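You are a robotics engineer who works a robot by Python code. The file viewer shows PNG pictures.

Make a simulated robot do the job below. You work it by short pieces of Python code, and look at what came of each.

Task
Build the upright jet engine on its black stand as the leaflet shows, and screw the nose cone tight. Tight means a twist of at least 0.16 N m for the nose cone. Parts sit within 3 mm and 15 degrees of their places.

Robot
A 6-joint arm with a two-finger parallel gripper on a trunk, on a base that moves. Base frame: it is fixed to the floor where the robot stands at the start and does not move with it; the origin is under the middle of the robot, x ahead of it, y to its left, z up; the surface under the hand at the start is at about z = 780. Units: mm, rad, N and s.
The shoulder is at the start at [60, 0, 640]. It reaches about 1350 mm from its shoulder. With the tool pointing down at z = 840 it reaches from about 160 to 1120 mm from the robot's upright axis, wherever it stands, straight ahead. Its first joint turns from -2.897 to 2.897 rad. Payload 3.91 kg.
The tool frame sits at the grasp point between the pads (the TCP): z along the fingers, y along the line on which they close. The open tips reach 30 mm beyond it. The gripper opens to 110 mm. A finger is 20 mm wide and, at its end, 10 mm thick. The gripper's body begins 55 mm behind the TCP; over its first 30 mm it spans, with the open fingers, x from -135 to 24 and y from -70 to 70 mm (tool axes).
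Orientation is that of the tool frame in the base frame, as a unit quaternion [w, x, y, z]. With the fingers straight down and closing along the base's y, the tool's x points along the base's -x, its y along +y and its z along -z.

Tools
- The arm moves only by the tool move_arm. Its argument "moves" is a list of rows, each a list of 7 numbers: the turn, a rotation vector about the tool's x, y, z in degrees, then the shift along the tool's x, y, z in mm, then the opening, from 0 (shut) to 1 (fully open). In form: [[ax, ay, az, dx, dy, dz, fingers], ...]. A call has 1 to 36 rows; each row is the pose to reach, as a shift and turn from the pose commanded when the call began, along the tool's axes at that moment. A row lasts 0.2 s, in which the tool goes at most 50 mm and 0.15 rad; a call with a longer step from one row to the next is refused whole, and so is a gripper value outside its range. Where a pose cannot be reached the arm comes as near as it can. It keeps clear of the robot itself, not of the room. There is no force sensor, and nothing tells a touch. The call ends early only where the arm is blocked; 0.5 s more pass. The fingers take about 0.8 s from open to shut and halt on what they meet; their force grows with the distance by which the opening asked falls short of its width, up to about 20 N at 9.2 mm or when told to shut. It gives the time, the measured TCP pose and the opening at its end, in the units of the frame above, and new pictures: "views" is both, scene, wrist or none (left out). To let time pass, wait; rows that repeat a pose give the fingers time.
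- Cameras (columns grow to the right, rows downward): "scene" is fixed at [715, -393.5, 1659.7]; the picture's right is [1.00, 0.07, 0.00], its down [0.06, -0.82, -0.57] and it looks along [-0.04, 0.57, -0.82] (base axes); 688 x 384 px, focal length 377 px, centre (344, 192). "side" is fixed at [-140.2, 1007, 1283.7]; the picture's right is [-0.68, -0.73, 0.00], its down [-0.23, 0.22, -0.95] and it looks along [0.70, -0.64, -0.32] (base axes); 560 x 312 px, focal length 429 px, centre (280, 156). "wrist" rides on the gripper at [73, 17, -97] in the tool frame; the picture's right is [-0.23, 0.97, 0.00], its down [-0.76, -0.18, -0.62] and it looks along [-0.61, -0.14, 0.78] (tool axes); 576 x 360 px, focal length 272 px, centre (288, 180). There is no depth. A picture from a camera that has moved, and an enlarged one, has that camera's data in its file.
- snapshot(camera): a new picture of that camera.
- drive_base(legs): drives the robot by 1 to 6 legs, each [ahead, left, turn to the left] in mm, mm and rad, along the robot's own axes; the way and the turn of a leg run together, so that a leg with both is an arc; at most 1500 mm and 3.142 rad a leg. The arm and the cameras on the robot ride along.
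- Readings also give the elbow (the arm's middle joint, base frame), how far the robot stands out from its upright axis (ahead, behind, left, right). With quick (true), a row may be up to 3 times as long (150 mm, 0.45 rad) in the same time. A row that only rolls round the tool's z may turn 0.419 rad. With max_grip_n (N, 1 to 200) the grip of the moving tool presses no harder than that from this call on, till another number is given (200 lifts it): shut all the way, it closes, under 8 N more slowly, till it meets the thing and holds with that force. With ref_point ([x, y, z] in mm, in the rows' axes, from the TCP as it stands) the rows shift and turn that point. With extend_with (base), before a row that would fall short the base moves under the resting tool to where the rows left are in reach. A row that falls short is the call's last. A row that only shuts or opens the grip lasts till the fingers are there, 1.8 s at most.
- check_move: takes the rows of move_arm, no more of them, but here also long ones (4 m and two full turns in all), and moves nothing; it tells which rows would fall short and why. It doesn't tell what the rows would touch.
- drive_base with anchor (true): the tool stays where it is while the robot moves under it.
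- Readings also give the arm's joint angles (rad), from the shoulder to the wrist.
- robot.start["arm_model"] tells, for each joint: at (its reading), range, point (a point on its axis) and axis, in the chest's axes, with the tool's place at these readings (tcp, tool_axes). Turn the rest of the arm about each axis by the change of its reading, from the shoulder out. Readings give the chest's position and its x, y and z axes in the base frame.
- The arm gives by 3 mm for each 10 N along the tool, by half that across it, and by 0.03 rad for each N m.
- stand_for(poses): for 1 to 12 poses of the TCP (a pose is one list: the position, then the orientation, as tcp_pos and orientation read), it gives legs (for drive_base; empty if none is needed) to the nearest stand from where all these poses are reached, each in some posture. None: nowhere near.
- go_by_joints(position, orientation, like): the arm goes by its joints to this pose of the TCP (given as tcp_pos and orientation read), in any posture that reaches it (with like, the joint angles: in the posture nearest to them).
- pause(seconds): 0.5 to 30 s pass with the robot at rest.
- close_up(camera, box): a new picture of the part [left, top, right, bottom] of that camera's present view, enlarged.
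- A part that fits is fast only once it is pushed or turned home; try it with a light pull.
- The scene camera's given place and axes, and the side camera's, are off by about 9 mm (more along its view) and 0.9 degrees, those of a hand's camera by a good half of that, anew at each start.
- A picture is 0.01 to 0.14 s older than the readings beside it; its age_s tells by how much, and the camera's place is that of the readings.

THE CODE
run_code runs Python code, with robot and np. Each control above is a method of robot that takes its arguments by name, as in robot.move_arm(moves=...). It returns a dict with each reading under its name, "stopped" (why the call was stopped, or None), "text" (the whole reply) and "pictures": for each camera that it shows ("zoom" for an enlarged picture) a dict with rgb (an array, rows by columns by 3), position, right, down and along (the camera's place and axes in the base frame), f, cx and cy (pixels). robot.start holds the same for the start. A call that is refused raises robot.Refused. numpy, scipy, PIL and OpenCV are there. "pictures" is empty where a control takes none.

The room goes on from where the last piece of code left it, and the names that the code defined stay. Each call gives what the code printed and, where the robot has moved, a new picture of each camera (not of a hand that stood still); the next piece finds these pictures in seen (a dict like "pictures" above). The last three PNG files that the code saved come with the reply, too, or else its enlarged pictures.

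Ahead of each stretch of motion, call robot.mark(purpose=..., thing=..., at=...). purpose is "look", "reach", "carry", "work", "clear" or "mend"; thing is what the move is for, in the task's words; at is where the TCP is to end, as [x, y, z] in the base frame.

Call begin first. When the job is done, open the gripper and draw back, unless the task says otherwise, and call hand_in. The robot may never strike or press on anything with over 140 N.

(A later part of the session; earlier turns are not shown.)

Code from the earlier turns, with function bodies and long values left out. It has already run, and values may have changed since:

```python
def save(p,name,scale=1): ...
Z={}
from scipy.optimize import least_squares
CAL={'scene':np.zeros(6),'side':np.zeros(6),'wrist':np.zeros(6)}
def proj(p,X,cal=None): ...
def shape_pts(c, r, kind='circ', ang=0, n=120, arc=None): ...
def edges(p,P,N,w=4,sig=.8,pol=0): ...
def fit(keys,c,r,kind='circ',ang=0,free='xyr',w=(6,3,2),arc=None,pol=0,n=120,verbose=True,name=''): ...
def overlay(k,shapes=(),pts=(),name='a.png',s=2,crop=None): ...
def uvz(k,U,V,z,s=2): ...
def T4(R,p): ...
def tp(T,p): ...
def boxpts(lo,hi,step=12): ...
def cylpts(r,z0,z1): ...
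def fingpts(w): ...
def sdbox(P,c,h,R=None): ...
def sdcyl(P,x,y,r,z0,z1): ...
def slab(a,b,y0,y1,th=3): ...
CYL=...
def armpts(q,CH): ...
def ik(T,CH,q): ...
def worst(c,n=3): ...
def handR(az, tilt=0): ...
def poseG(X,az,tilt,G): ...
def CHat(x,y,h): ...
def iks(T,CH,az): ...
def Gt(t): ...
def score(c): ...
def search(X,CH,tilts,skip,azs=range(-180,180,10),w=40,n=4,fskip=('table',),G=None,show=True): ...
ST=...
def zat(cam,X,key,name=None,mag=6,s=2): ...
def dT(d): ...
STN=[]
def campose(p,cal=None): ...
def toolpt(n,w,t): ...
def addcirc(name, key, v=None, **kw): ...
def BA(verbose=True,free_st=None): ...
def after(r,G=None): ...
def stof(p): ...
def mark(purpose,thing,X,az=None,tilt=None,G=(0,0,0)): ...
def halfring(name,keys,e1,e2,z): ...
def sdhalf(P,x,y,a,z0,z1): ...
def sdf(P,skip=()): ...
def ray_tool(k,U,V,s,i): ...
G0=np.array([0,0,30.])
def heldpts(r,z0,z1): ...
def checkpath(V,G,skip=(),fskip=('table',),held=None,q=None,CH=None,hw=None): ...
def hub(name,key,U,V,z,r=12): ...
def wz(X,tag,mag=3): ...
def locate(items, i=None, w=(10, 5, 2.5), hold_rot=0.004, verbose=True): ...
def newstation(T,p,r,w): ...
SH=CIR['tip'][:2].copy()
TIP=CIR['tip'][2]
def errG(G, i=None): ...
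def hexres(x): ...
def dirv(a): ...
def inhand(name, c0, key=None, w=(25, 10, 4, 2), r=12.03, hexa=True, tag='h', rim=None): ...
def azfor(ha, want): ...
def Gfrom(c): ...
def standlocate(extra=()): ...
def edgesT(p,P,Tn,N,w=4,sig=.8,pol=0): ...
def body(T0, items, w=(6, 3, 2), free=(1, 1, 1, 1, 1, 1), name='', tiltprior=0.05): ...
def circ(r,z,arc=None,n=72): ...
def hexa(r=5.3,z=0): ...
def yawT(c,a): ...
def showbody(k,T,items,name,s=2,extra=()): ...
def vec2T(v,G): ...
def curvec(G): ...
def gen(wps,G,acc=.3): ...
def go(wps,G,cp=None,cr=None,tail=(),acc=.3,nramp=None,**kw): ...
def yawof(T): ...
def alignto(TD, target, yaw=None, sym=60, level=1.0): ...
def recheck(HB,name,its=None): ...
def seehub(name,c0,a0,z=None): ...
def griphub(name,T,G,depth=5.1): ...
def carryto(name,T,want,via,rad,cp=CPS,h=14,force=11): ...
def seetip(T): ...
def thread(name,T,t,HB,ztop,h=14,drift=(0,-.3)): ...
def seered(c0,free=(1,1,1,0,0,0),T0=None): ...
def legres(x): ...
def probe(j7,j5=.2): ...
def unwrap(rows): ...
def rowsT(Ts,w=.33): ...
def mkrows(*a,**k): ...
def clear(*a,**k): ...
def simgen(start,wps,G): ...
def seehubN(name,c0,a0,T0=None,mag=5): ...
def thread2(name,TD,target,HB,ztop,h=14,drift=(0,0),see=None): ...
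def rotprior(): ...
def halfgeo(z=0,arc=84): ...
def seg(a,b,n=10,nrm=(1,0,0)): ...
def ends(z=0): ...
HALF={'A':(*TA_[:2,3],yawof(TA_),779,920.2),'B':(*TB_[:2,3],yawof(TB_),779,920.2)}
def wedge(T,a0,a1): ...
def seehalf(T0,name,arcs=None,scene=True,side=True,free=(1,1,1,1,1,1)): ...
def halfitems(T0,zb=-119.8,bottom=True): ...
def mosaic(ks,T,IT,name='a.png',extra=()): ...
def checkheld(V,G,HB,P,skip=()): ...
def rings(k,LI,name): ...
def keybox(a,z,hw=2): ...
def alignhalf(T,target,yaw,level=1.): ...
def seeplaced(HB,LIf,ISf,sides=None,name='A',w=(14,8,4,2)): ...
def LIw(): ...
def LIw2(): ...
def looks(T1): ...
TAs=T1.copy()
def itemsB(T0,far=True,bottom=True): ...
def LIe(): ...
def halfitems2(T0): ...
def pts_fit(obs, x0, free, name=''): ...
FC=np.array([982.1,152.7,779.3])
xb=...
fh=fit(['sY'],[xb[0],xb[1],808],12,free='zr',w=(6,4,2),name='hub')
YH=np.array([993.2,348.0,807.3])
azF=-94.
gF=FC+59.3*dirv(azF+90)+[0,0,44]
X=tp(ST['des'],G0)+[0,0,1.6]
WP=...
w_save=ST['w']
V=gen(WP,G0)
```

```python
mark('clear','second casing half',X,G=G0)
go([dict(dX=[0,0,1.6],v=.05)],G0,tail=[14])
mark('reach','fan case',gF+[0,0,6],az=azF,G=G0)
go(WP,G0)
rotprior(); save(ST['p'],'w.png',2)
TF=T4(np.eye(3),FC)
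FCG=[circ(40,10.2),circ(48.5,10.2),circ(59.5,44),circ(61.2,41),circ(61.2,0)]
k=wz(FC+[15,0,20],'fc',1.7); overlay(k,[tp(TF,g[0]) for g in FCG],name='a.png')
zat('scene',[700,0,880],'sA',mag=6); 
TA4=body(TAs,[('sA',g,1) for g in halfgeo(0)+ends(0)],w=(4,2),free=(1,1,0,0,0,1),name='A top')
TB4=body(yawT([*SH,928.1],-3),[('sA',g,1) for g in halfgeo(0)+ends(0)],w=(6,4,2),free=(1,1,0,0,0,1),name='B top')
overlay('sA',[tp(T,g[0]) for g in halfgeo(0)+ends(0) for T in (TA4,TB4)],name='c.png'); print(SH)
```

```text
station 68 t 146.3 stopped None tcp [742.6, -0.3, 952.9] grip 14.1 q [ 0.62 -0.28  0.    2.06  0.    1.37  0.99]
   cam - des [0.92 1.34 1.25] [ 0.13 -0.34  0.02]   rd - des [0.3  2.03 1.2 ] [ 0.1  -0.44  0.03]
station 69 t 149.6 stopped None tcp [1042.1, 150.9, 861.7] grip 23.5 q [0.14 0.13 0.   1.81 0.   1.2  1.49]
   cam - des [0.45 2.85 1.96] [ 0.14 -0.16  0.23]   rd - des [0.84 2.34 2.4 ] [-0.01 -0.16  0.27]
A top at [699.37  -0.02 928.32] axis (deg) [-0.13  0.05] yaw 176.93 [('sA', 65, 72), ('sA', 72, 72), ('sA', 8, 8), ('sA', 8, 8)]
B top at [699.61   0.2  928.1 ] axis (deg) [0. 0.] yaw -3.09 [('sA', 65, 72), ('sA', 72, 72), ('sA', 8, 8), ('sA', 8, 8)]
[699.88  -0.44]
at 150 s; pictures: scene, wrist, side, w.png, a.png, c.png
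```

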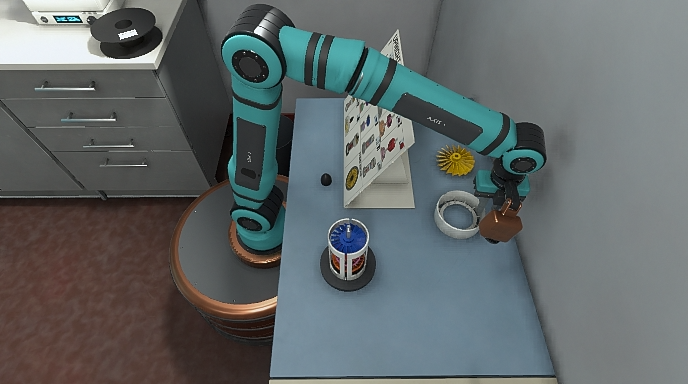

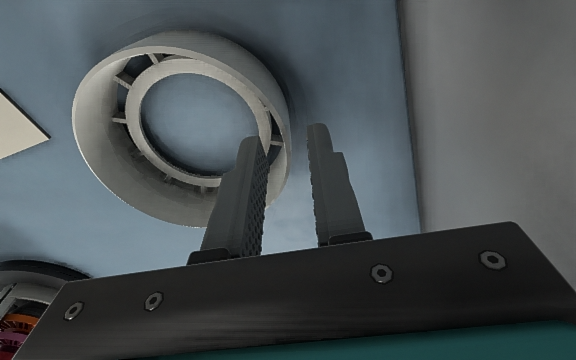

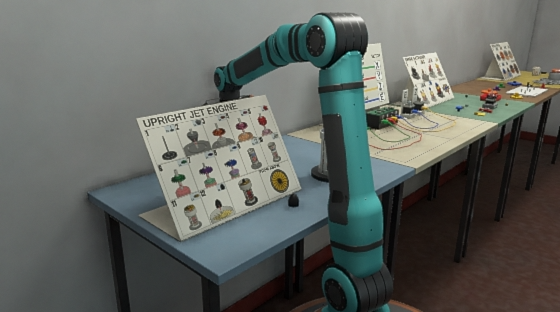

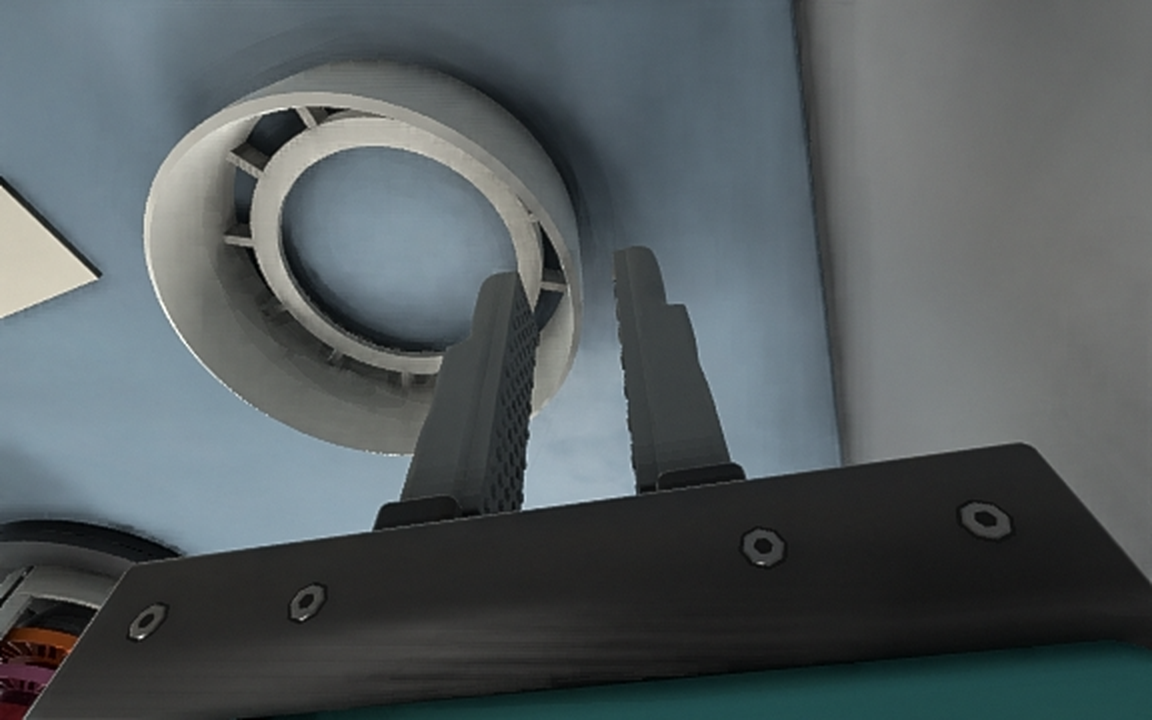

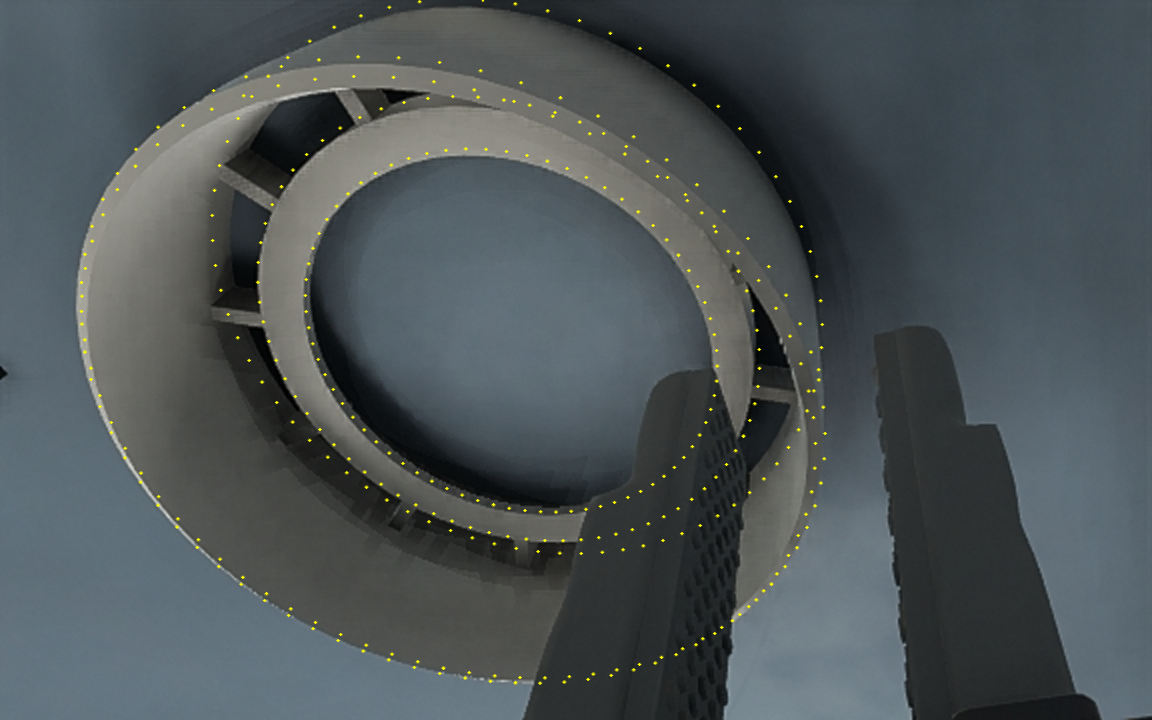

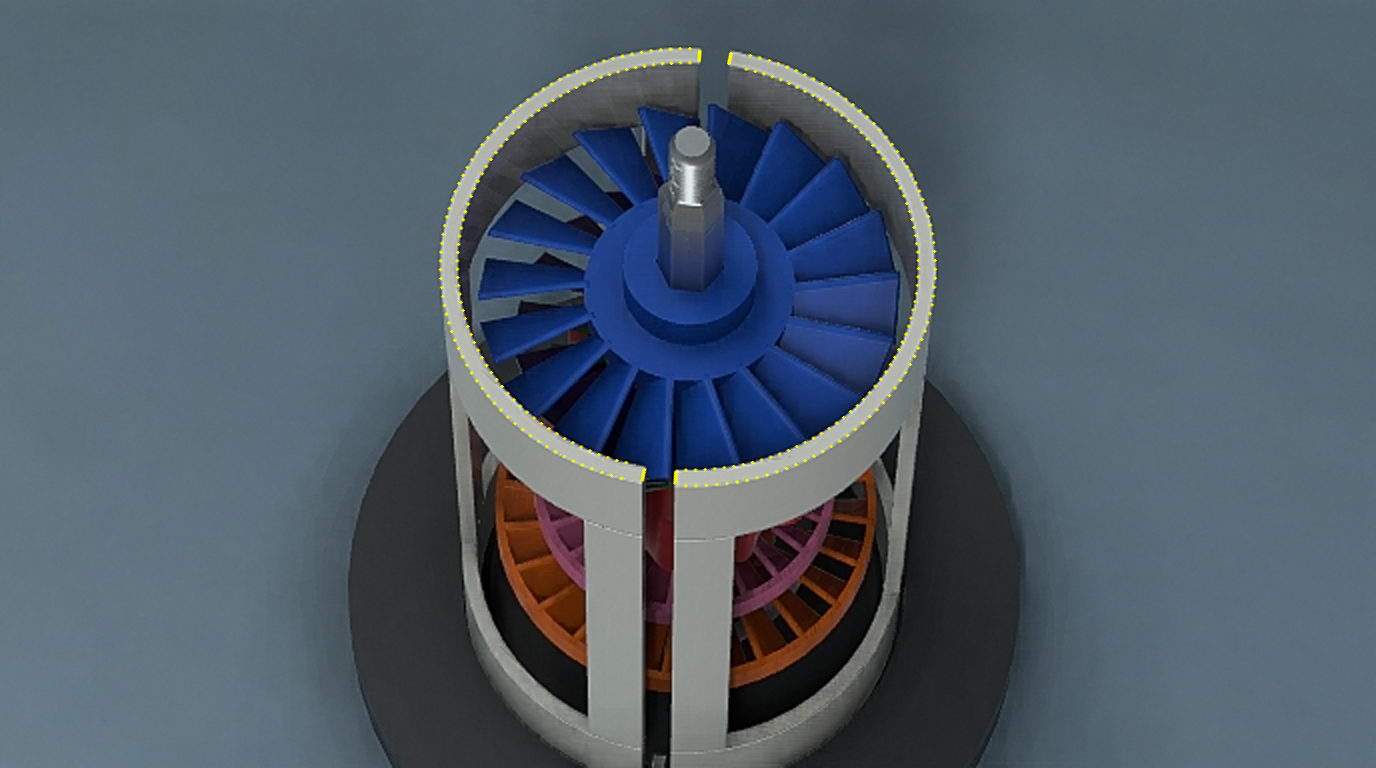

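```python
k=wz(FC+[0,0,22],'fc',1.7); save(Z[k],'b.png',2)
# joint fit: station shift + case circles, scene + wrist
i=ST['i']; Tp=STN[i]['T'].copy()
CS={'ri':[40,10.2],'ro':[48.5,10.2],'ti':[58.3,44],'to':[61,42.2],'bo':[61,0]}
OB=[(k,'ri',(10,290)),(k,'ro',(110,255)),(k,'ti',(20,160)),(k,'to',(20,280)),(k,'bo',(45,110)),
    ('sFC','ri',(-50,190)),('sFC','ro',(-30,160)),('sFC','ti',(160,330)),('sFC','to',(0,360)),('sFC','bo',(180,290))]
names=list(CS); x=np.r_[0,0,0,FC[:2],np.array([CS[n] for n in names]).ravel()]; x0=x.copy()
def geo(x,n,arc): j=5+2*names.index(n); return shape_pts([x[3],x[4],779.3+x[j+1]],x[j],'circ',0,60,arc)
for ww in (7,4,2.5,2):
    STN[i]['T']=T4(Tp[:3,:3],Tp[:3,3]+x[:3]); E=[edges(Z[kk],*geo(x,n,arc),ww if kk==k else min(ww,2.5)) for kk,n,arc in OB]
    def res(x):
        cal={**CAL,('st',i):T4(Tp[:3,:3],Tp[:3,3]+x[:3])}
        return np.concatenate([np.sum((proj(Z[kk],geo(x,n,arc)[0],cal)-e)*nn,1)[ok] for (kk,n,arc),(e,nn,ok) in zip(OB,E)]+[(x-x0)/10,[(x[-1])*5,(x[6]-x[8])*5]])
    x=least_squares(res,x,loss='cauchy',f_scale=ww/6).x
print(x[:5].round(2),dict(zip(names,x[5:].reshape(-1,2).round(2).tolist())))
STN[i]['T']=T4(Tp[:3,:3],Tp[:3,3]+x[:3])
print([(kk[:2],n,int((abs(np.sum((proj(Z[kk],geo(x,n,arc)[0])-e)*nn,1))<.5).sum())) for (kk,n,arc),(e,nn,ok) in zip(OB,E)])
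overlay(k,[geo(x,n,arc)[0] for kk,n,arc in OB if kk==k],name='a.png'); overlay('sFC',[geo(x,n,arc)[0] for kk,n,arc in OB if kk!=k],name='c.png')
```

```text
[  1.66   1.44   1.09 982.38 153.15] {'ri': [40.01, 10.76], 'ro': [48.11, 10.79], 'ti': [59.08, 43.85], 'to': [61.61, 41.8], 'bo': [61.24, 0.0]}
[('fc', 'ri', 53), ('fc', 'ro', 57), ('fc', 'ti', 50), ('fc', 'to', 44), ('fc', 'bo', 30), ('sF', 'ri', 55), ('sF', 'ro', 58), ('sF', 'ti', 59), ('sF', 'to', 58), ('sF', 'bo', 55)]
at 150 s; pictures: b.png, a.png, c.png
```

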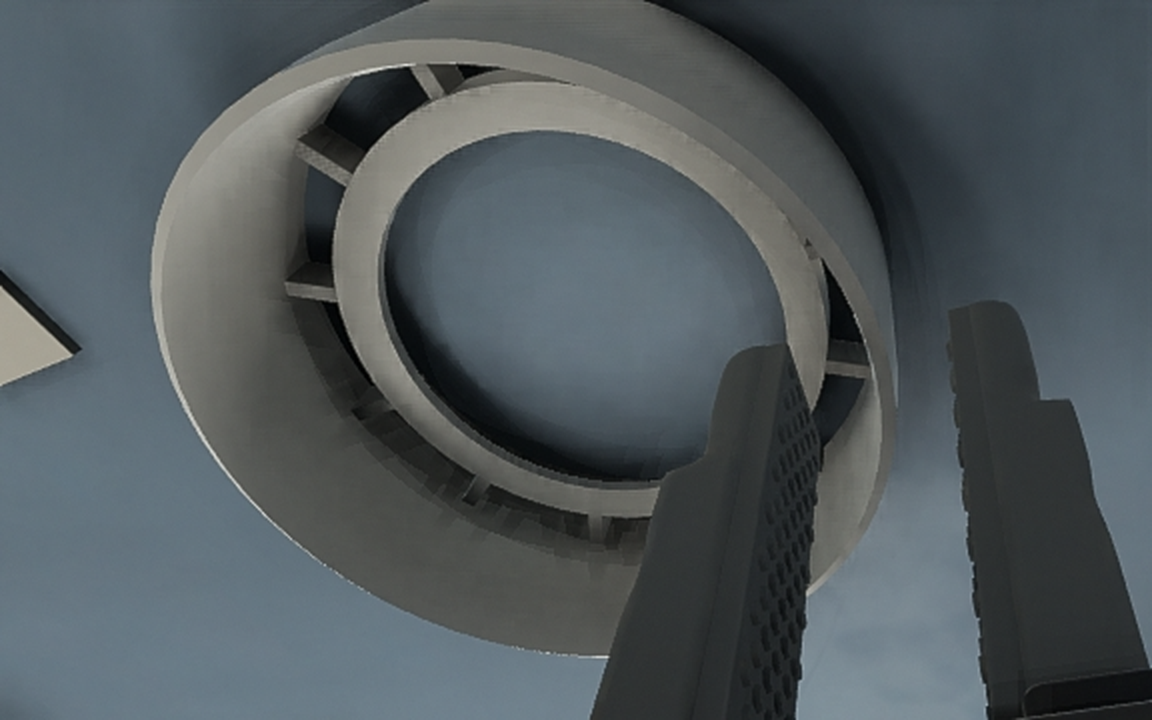

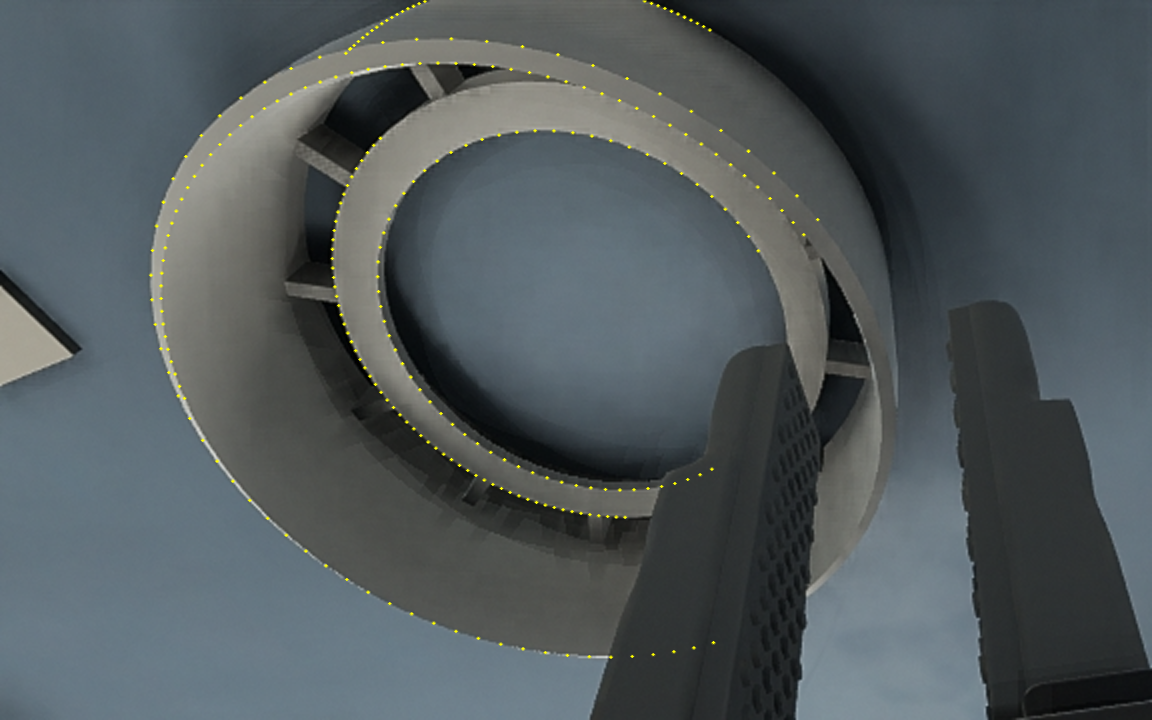

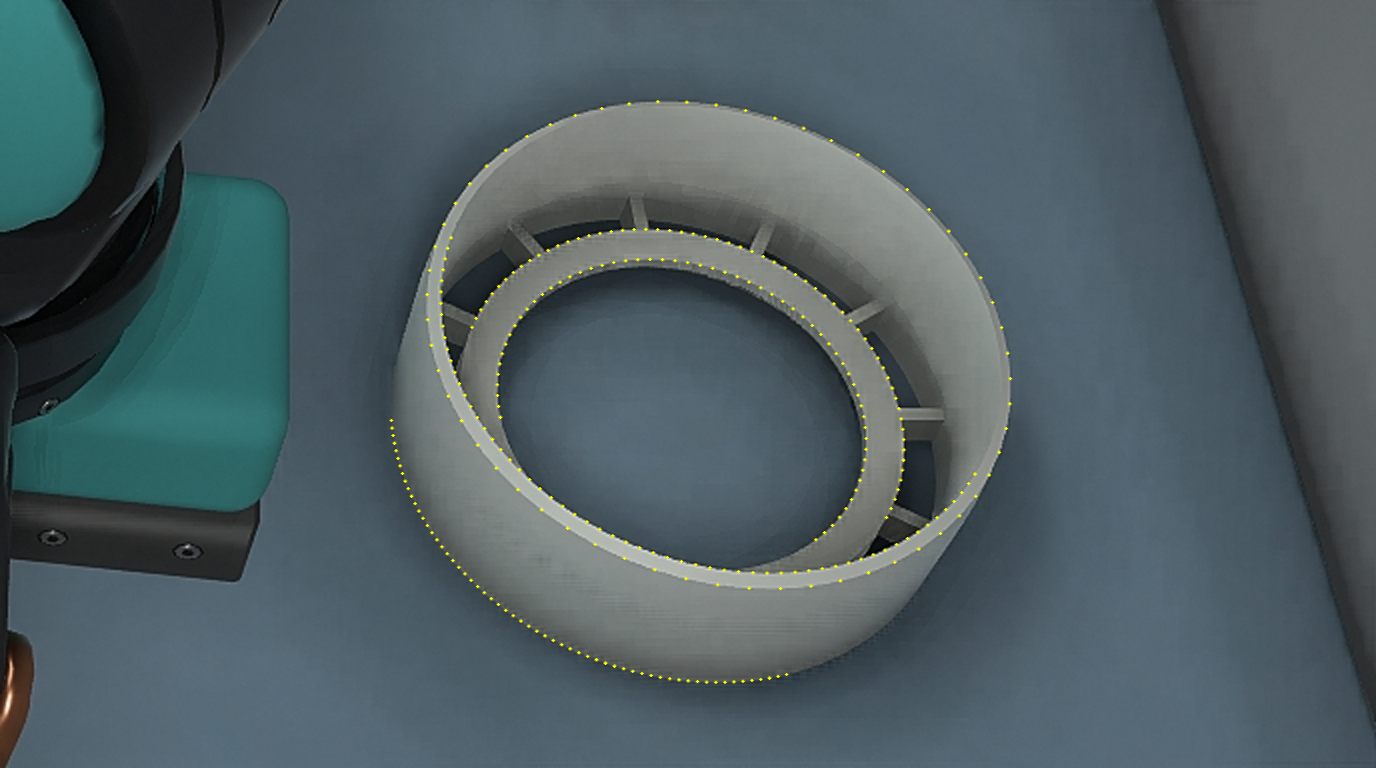

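```python
FC=np.r_[x[3:5],779.3]; FCM=dict(zip(names,x[5:].reshape(-1,2))); TF=yawT(FC,azF)
Tl=STN[ST['i']]['T']; azt=yawof(Tl)-180
gp=FC+59.3*dirv(azt+90)+[0,0,20]; d=gp-tp(Tl,G0); print(d,azt)
mark('reach','fan case',gp,G=G0)
go([dict(dX=[d[0],d[1],-7],w=20,v=.2,b=3),dict(dX=[0,0,d[2]+7],w=13,v=.3)],G0)
go([],G0,tail=[0],max_grip_n=20); rotprior()
def fcitems(T0,mag=1.6):
    k=wz(tp(T0,[0,0,20]),'fc',mag); g=lambda n,arc,m=40: circ(*FCM[n],arc,m)
    return [(k,g('ri',(100,350),60),1),(k,g('ro',(205,340)),1),(k,g('ti',(115,250)),1),(k,g('to',(120,350),60),.7)],k
IT,k=fcitems(TF); TF1=body(TF,IT,w=(8,5,3,2),name='case'); showbody(k,TF1,IT,'a.png')
Tl=STN[ST['i']]['T']; HBF=np.linalg.inv(Tl)@TF1; print(HBF[:3,3])
```

```text
[ -1.45  -0.77 -31.09] -93.74717872613643
station 70 t 151.4 stopped None tcp [1040.0, 149.1, 831.2] grip 13.1 q [0.15 0.14 0.   1.85 0.   1.15 1.49]
   cam - des [1.08 2.3  2.69] [ 0.15 -0.03  0.3 ]   rd - des [0.19 1.3  2.99] [ 0.08 -0.08  0.27]
station 71 t 152.1 stopped None tcp [1040.4, 149.5, 830.9] grip 2.6 q [0.15 0.14 0.   1.85 0.   1.14 1.49]
   cam - des [1.6  2.62 2.46] [ 0.16 -0.11  0.3 ]   rd - des [0.59 1.7  2.69] [ 0.08 -0.08  0.27]
case at [982.26 151.51 779.36] axis (deg) [0.43 1.17] yaw -93.48 [('fc_71', 27, 52), ('fc_71', 28, 38), ('fc_71', 33, 40), ('fc_71', 13, 30)]
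[ -0.13 -57.74  48.76]
at 152 s; pictures: scene, wrist, side, a.png
```

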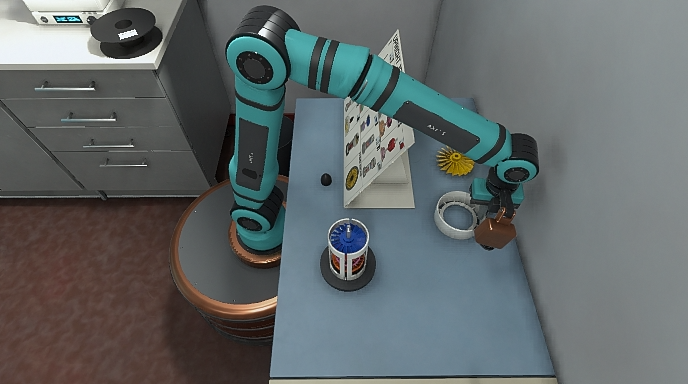

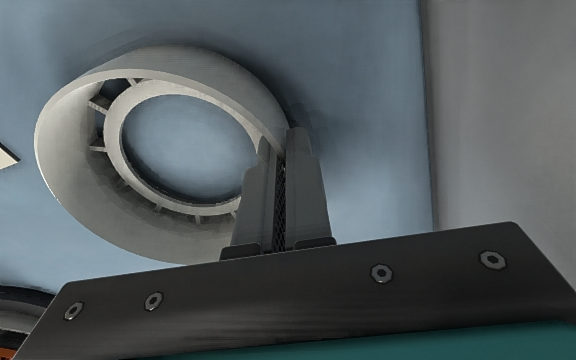

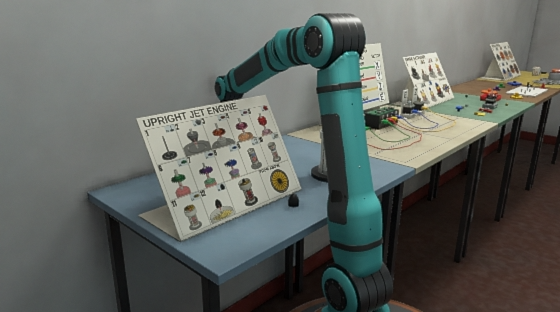

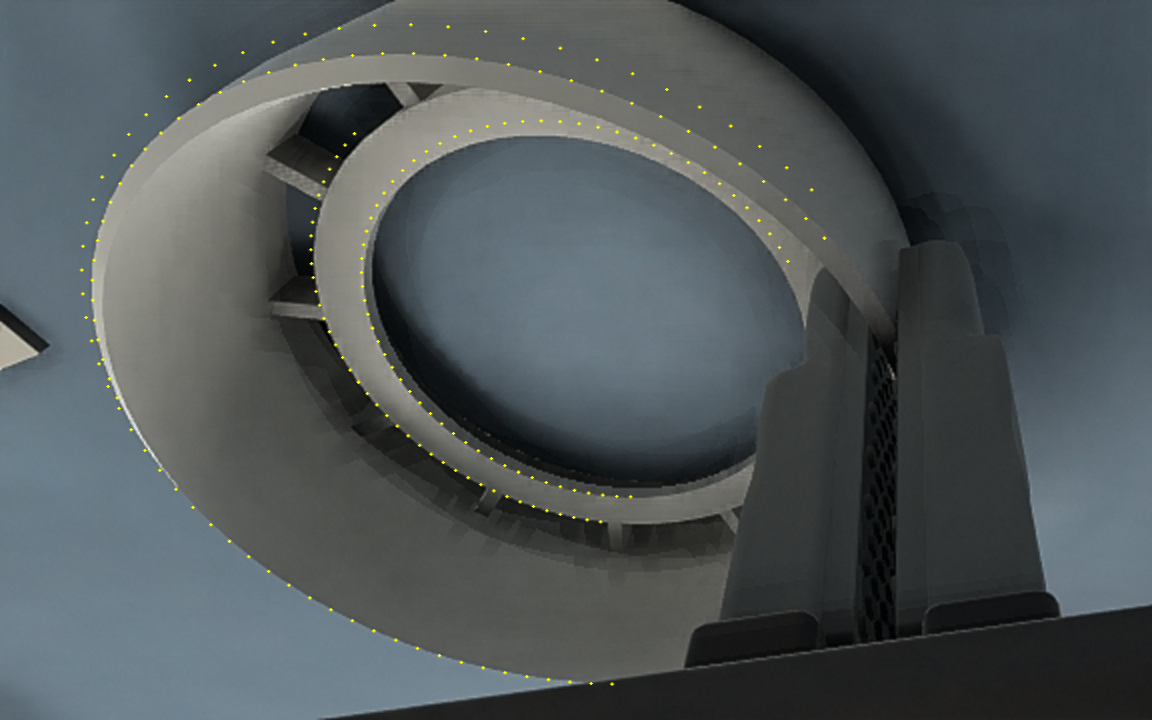

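```python
STN[ST['i']]['T'][:3,3]=ST['des'][:3,3]+[1.66,1.44,1.7]
IT,k=fcitems(TF); TF1=body(TF,IT,w=(6,4,3,2),name='case'); showbody(k,TF1,IT,'a.png')
Tl=STN[ST['i']]['T']; HBF=np.linalg.inv(Tl)@TF1; print(HBF[:3,3]); GF=HBF[:3,3].copy()
CYL.pop('fc',None); CT=np.array([699.5,.1,928.1])
FPTS=np.vstack([circ(r,z,n=60)[0] for r,z in ((61.5,0),(61.5,22),(61.5,44),(45,0),(48,0),(40,9),(54,0))])
X0=tp(ST['des'],GF)
WP=[dict(X=X0+[0,0,40],b=25,v=.7),dict(X=[900,95,930],b=60),dict(X=[770,25,992],b=30),dict(X=[CT[0],CT[1],988],b=22,v=.7),dict(X=[CT[0],CT[1],934],v=.5)]
V=gen(WP,GF); checkpath(V,GF); checkheld(V,GF,HBF,FPTS,skip=('table',)); print(V[:,:4].round(1))
```

```text
case at [982.65 153.54 779.74] axis (deg) [0.65 4.02] yaw -73.48 [('fc_71', 21, 46), ('fc_71', 34, 40), ('fc_71', 7, 18), ('fc_71', 23, 32)]
[  0.38 -59.05  50.08]
14 rows; least clearance [('hand-wall', 22, 0), ('fing-B', 26, 13), ('arm-table', 26, 0), ('arm-wall', 30, 0), ('fing-b1', 36, 13), ('arm-leaflet', 37, 0)] end q [ 0.6  -0.26  0.    1.98 -0.    1.42  1.04]
held [('B', 2.7, 13), ('A', 2.8, 13), ('b1', 13.0, 13), ('shaft', 20.0, 9), ('pu1', 28.1, 13), ('b2', 31.5, 13)]
[[980.9 152.3 790.5 -94. ]
 [977.4 149.8 817.  -94. ]
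 [957.8 136.  850.  -94. ]
 [933.7 118.9 883.4 -94. ]
 [907.1 101.1 914.5 -94. ]
 [875.6  82.2 939.6 -94. ]
 [840.2  62.8 958.5 -94. ]
 [804.   43.3 975.8 -94. ]
 [767.8  25.2 988.9 -94. ]
 [733.9  12.2 989.9 -94. ]
 [704.3   1.8 982.3 -94. ]
 [699.5   0.1 957.6 -94. ]
 [699.5   0.1 940.7 -94. ]
 [699.5   0.1 934.  -94. ]]
at 152 s; pictures: a.png
```

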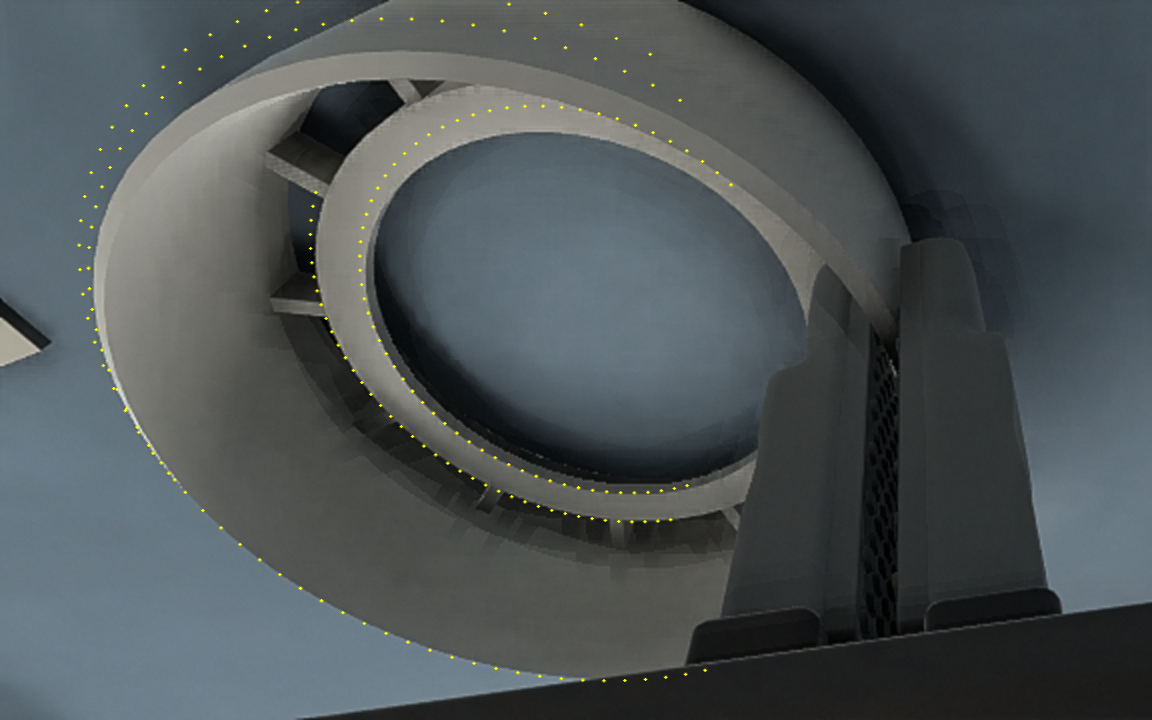

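```python
showbody(k,TF,IT,'a.png')
zat('scene',[980,151,805],'sFC2',mag=6); overlay('sFC2',[tp(TF,circ(*FCM[n])[0]) for n in FCM],name='b.png')
```

```text
at 152 s; pictures: a.png, b.png
```

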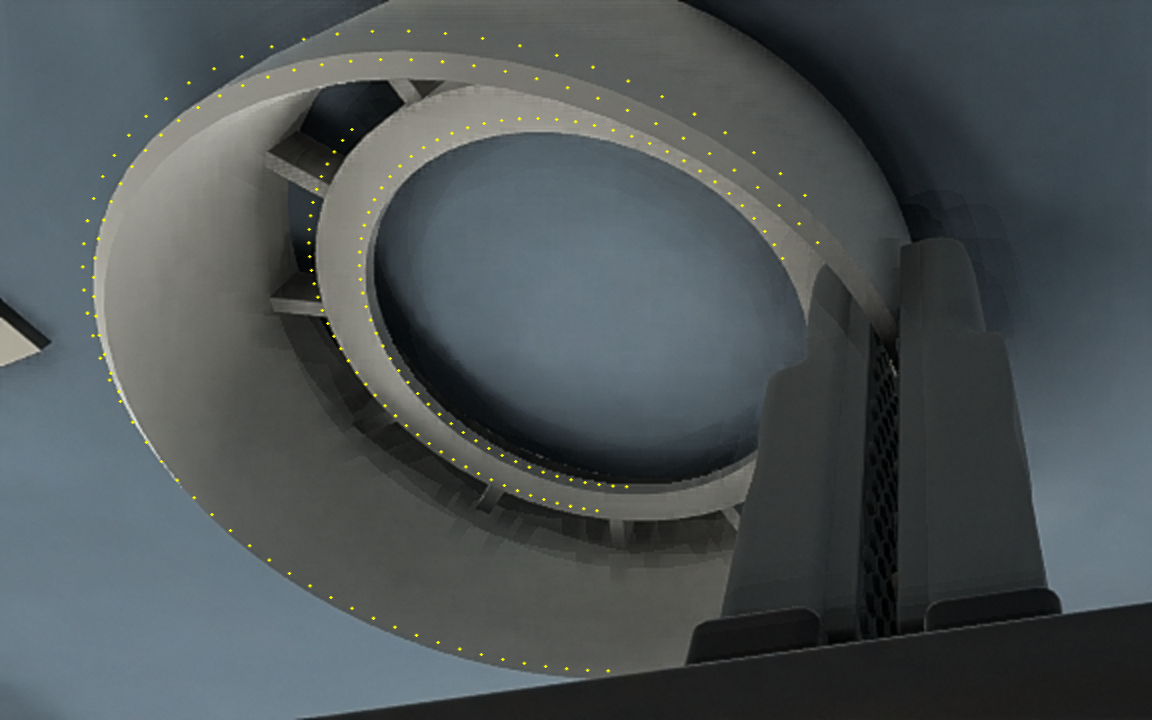

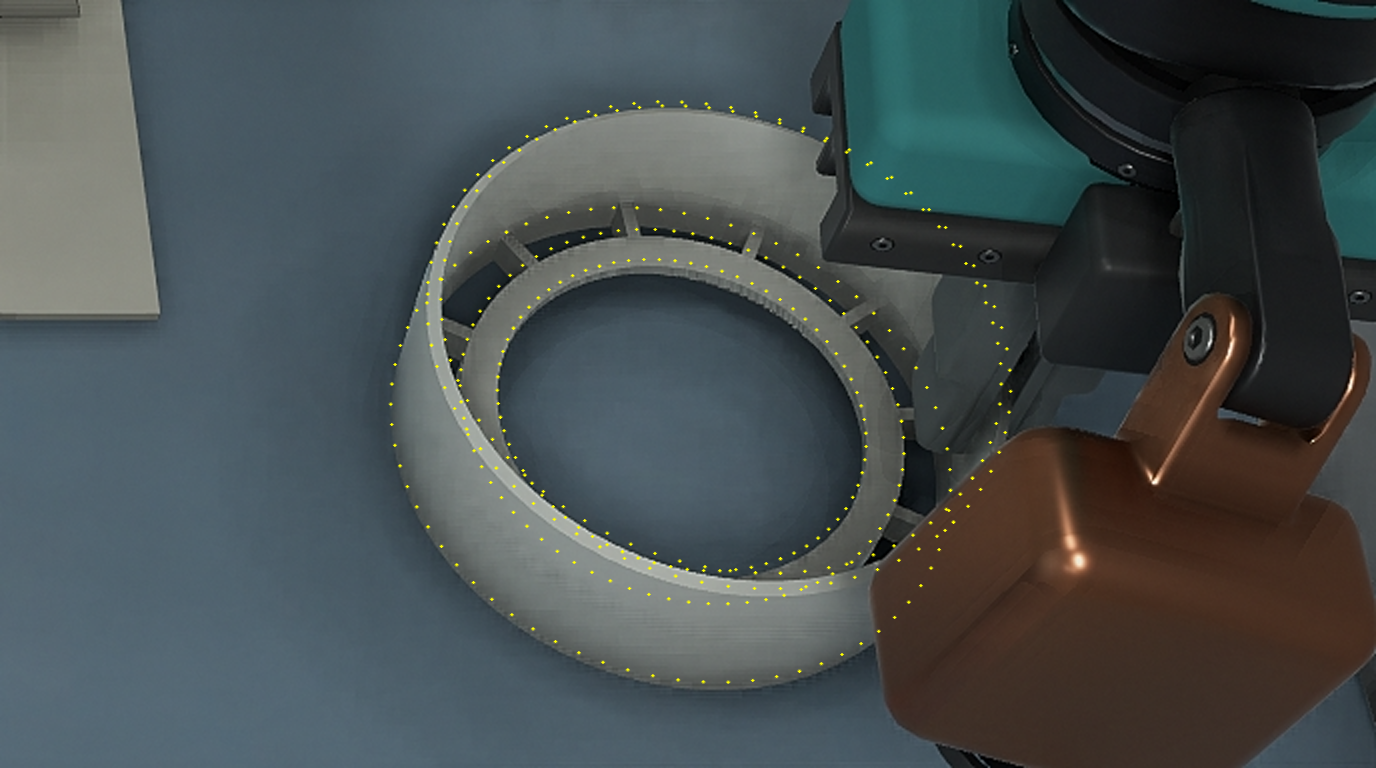

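```python
T0=yawT(FC+[0,-2,0],azF); NOY=(1,1,1,1,1,0)
Ts=body(T0,[('sFC2',circ(*FCM['ri'],(60,300)),1),('sFC2',circ(*FCM['ti'],(250,420)),1),('sFC2',circ(*FCM['to'],(170,400)),1)],w=(3,2),free=(1,1,0,0,0,0),name='scene')
TF1=body(Ts,IT,w=(4,3,2),free=NOY,name='case'); showbody(k,TF1,IT,'a.png')
Tl=STN[ST['i']]['T']; HBF=np.linalg.inv(Tl)@TF1; print(HBF[:3,3]); GF=HBF[:3,3].copy()
```

```text
scene at [982.24 151.3  779.3 ] axis (deg) [0. 0.] yaw -94.0 [('sFC2', 65, 72), ('sFC2', 61, 67), ('sFC2', 67, 70)]
case at [982.2  151.03 779.6 ] axis (deg) [ 0.04 -0.04] yaw -94.0 [('fc_71', 59, 60), ('fc_71', 40, 40), ('fc_71', 37, 40), ('fc_71', 39, 60)]
[ -2.16 -59.34  50.21]
at 152 s; pictures: a.png
```

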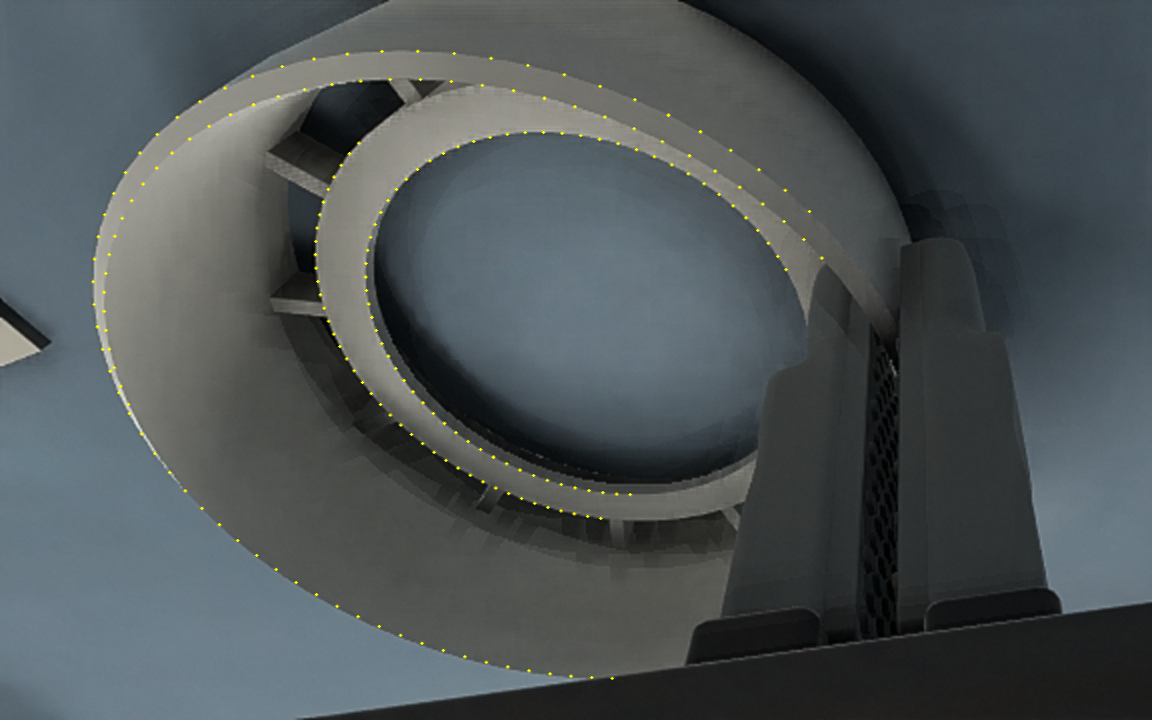

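```python
X0=tp(ST['des'],GF)
WP=[dict(X=X0+[0,0,40],b=25,v=.6),dict(X=[900,95,930],b=60,v=.8),dict(X=[770,25,992],b=30,v=.8),dict(X=[CT[0],CT[1],990],b=22,v=.6),dict(X=[CT[0],CT[1],936],v=.45)]
V=gen(WP,GF); checkpath(V,GF); checkheld(V,GF,HBF,FPTS,skip=('table',))
mark('carry','fan case',WP[-1]['X'],G=GF)
go(WP,GF)
rotprior(); T0=STN[ST['i']]['T']@HBF; save(ST['p'],'w.png',2)
IT,k=fcitems(T0); showbody(k,T0,IT,'b.png')
T1=body(T0,IT,w=(6,4,3,2),free=NOY,name='case'); showbody(k,T1,IT,'a.png'); print(T1[:3,3]-T0[:3,3])
```

```text
16 rows; least clearance [('hand-wall', 22, 0), ('arm-table', 26, 0), ('fing-B', 28, 15), ('arm-wall', 30, 0), ('arm-leaflet', 36, 0), ('fing-shaft', 37, 15)] end q [ 0.59 -0.26  0.    1.98 -0.    1.43  1.05]
held [('B', 7.6, 15), ('A', 7.8, 15), ('b1', 17.2, 15), ('shaft', 19.6, 10), ('pu1', 32.4, 15), ('b2', 32.5, 15)]
station 72 t 155.9 stopped None tcp [758.3, -0.2, 986.9] grip 2.2 q [ 0.6  -0.27  0.    1.98  0.01  1.43  1.04]
   cam - des [-0.21  2.86  0.88] [ 0.17 -0.25  0.2 ]   rd - des [-0.54  1.68  0.69] [ 0.15 -0.33  0.19]
case at [699.86  -0.11 935.49] axis (deg) [-0.41 -0.04] yaw -94.09 [('fc_72', 59, 60), ('fc_72', 40, 40), ('fc_72', 33, 38), ('fc_72', 41, 60)]
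[ 0.11 -0.15 -0.21]
at 156 s; pictures: scene, wrist, side, w.png, b.png, a.png
```

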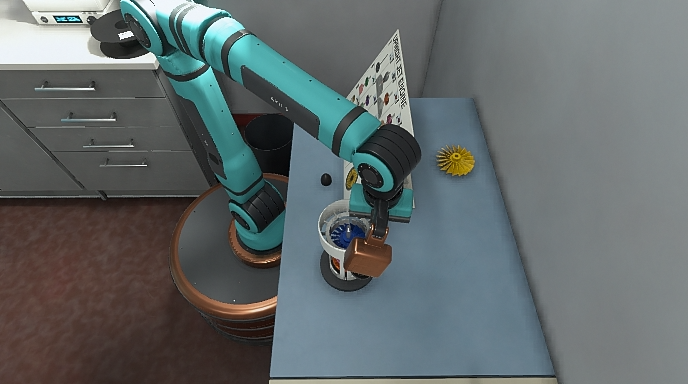

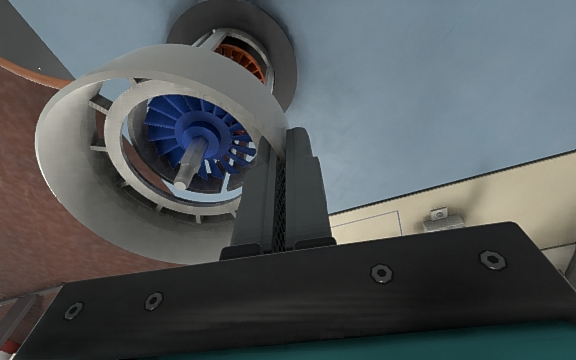

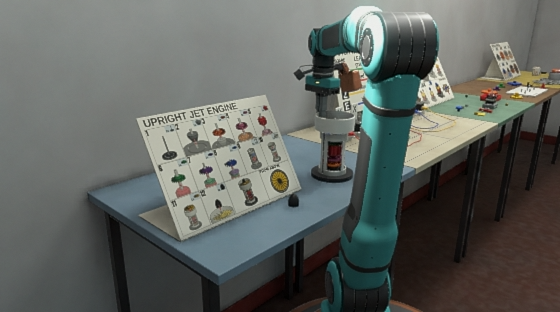

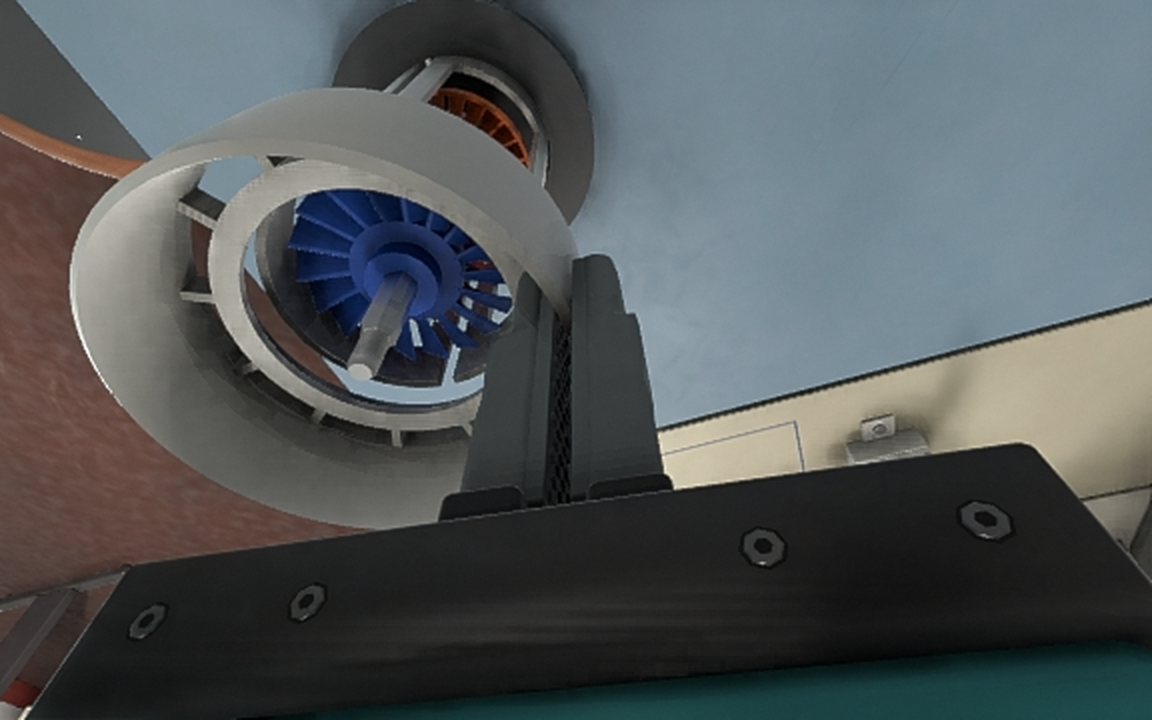

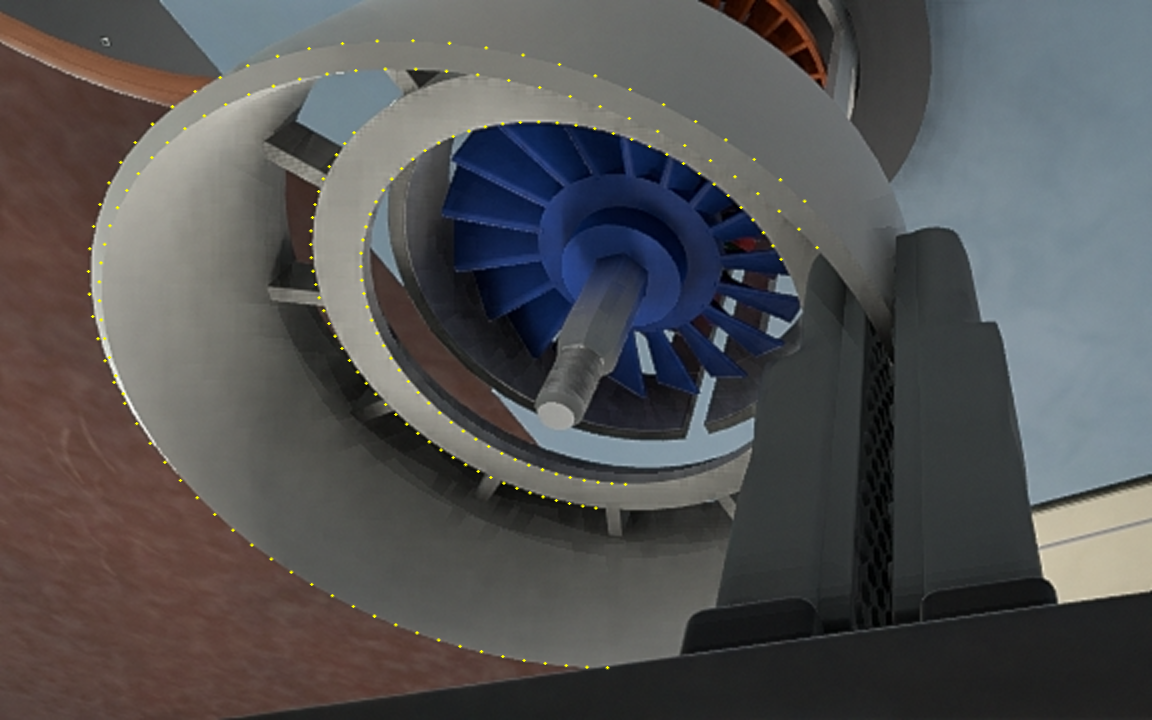

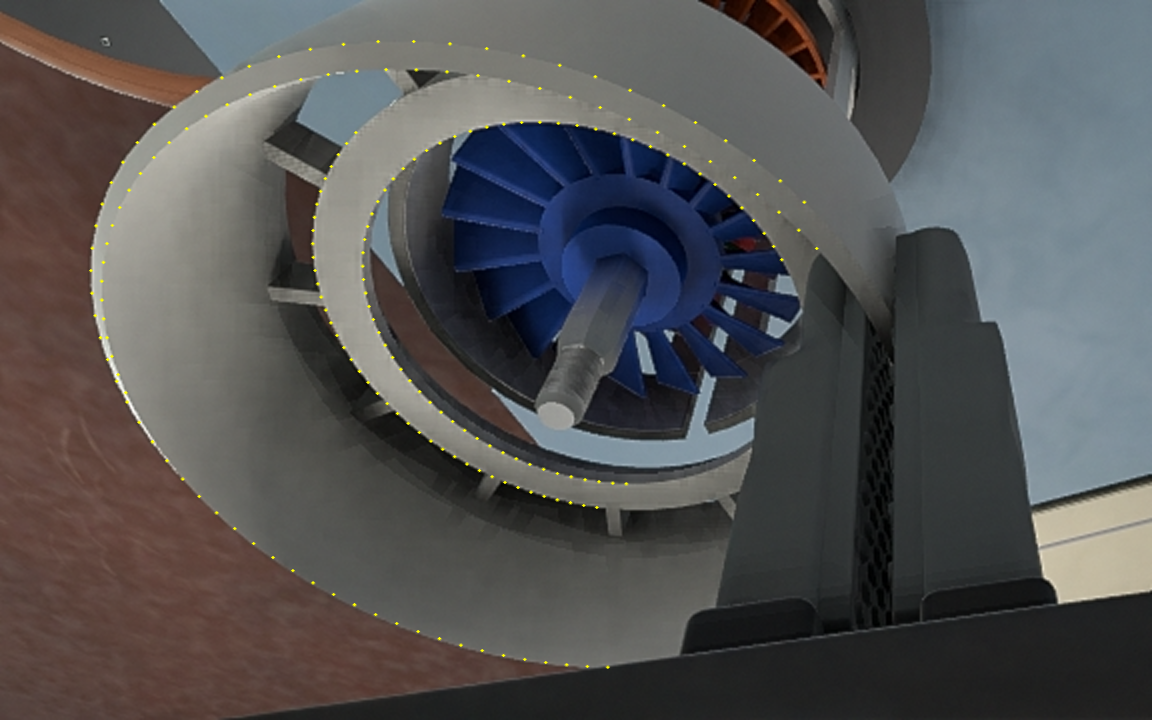

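```python
HBF=np.linalg.inv(STN[ST['i']]['T'])@T1
def LIf():
    kT=wz([*SH,TIP],'T',6); kU=wz([*SH,925],'U',4); kS=wz([SH[0],SH[1],800],'S',2.8)
    return [(kT,[*SH,TIP],2.95,None,.5),(kU,[*SH,927.3],12,(-40,190),.4),(kS,[*SH,793.25],68,(115,150),1),(kS,[*SH,793.25],68,(-35,10),1)]
LI=LIf(); Tl=locate(LI,hold_rot=.004,w=(14,8,4,2)); T1=Tl@HBF
print('case',T1[:3,3],np.degrees(T1[:2,2]),'rel casing',T1[:3,3]-CT)
kk=wz([CT[0]-5,CT[1]-25,935],'sock',3.5)
overlay(kk,[tp(T1,circ(45,0,n=120)[0]),tp(TA4,circ(44,0,(-84,84))[0]),tp(TB4,circ(44,0,(-84,84))[0])],name='a.png')
zat('side',np.r_[SH,945],'dK',mag=8); overlay('dK',[tp(T1,circ(*FCM[n])[0]) for n in ('ti','to','bo')],name='b.png')
zat('scene',np.r_[SH,930],'sK',mag=6); overlay('sK',[tp(T1,circ(*FCM[n])[0]) for n in ('ti','to','ri','ro')],name='c.png')
```

```text
located 72 true-des [-0.6   0.19  0.85] [ 0.18 -0.33  0.19] true-cmd [ 2.   -1.51 -0.75]
  inliers [('T_72', 68), ('U_72', 65), ('S_72', 43), ('S_72', 57)]
case [699.3   0.1 936.3] [-0.45 -0.06] rel casing [-0.2 -0.   8.2]
at 156 s; pictures: a.png, b.png, c.png
```

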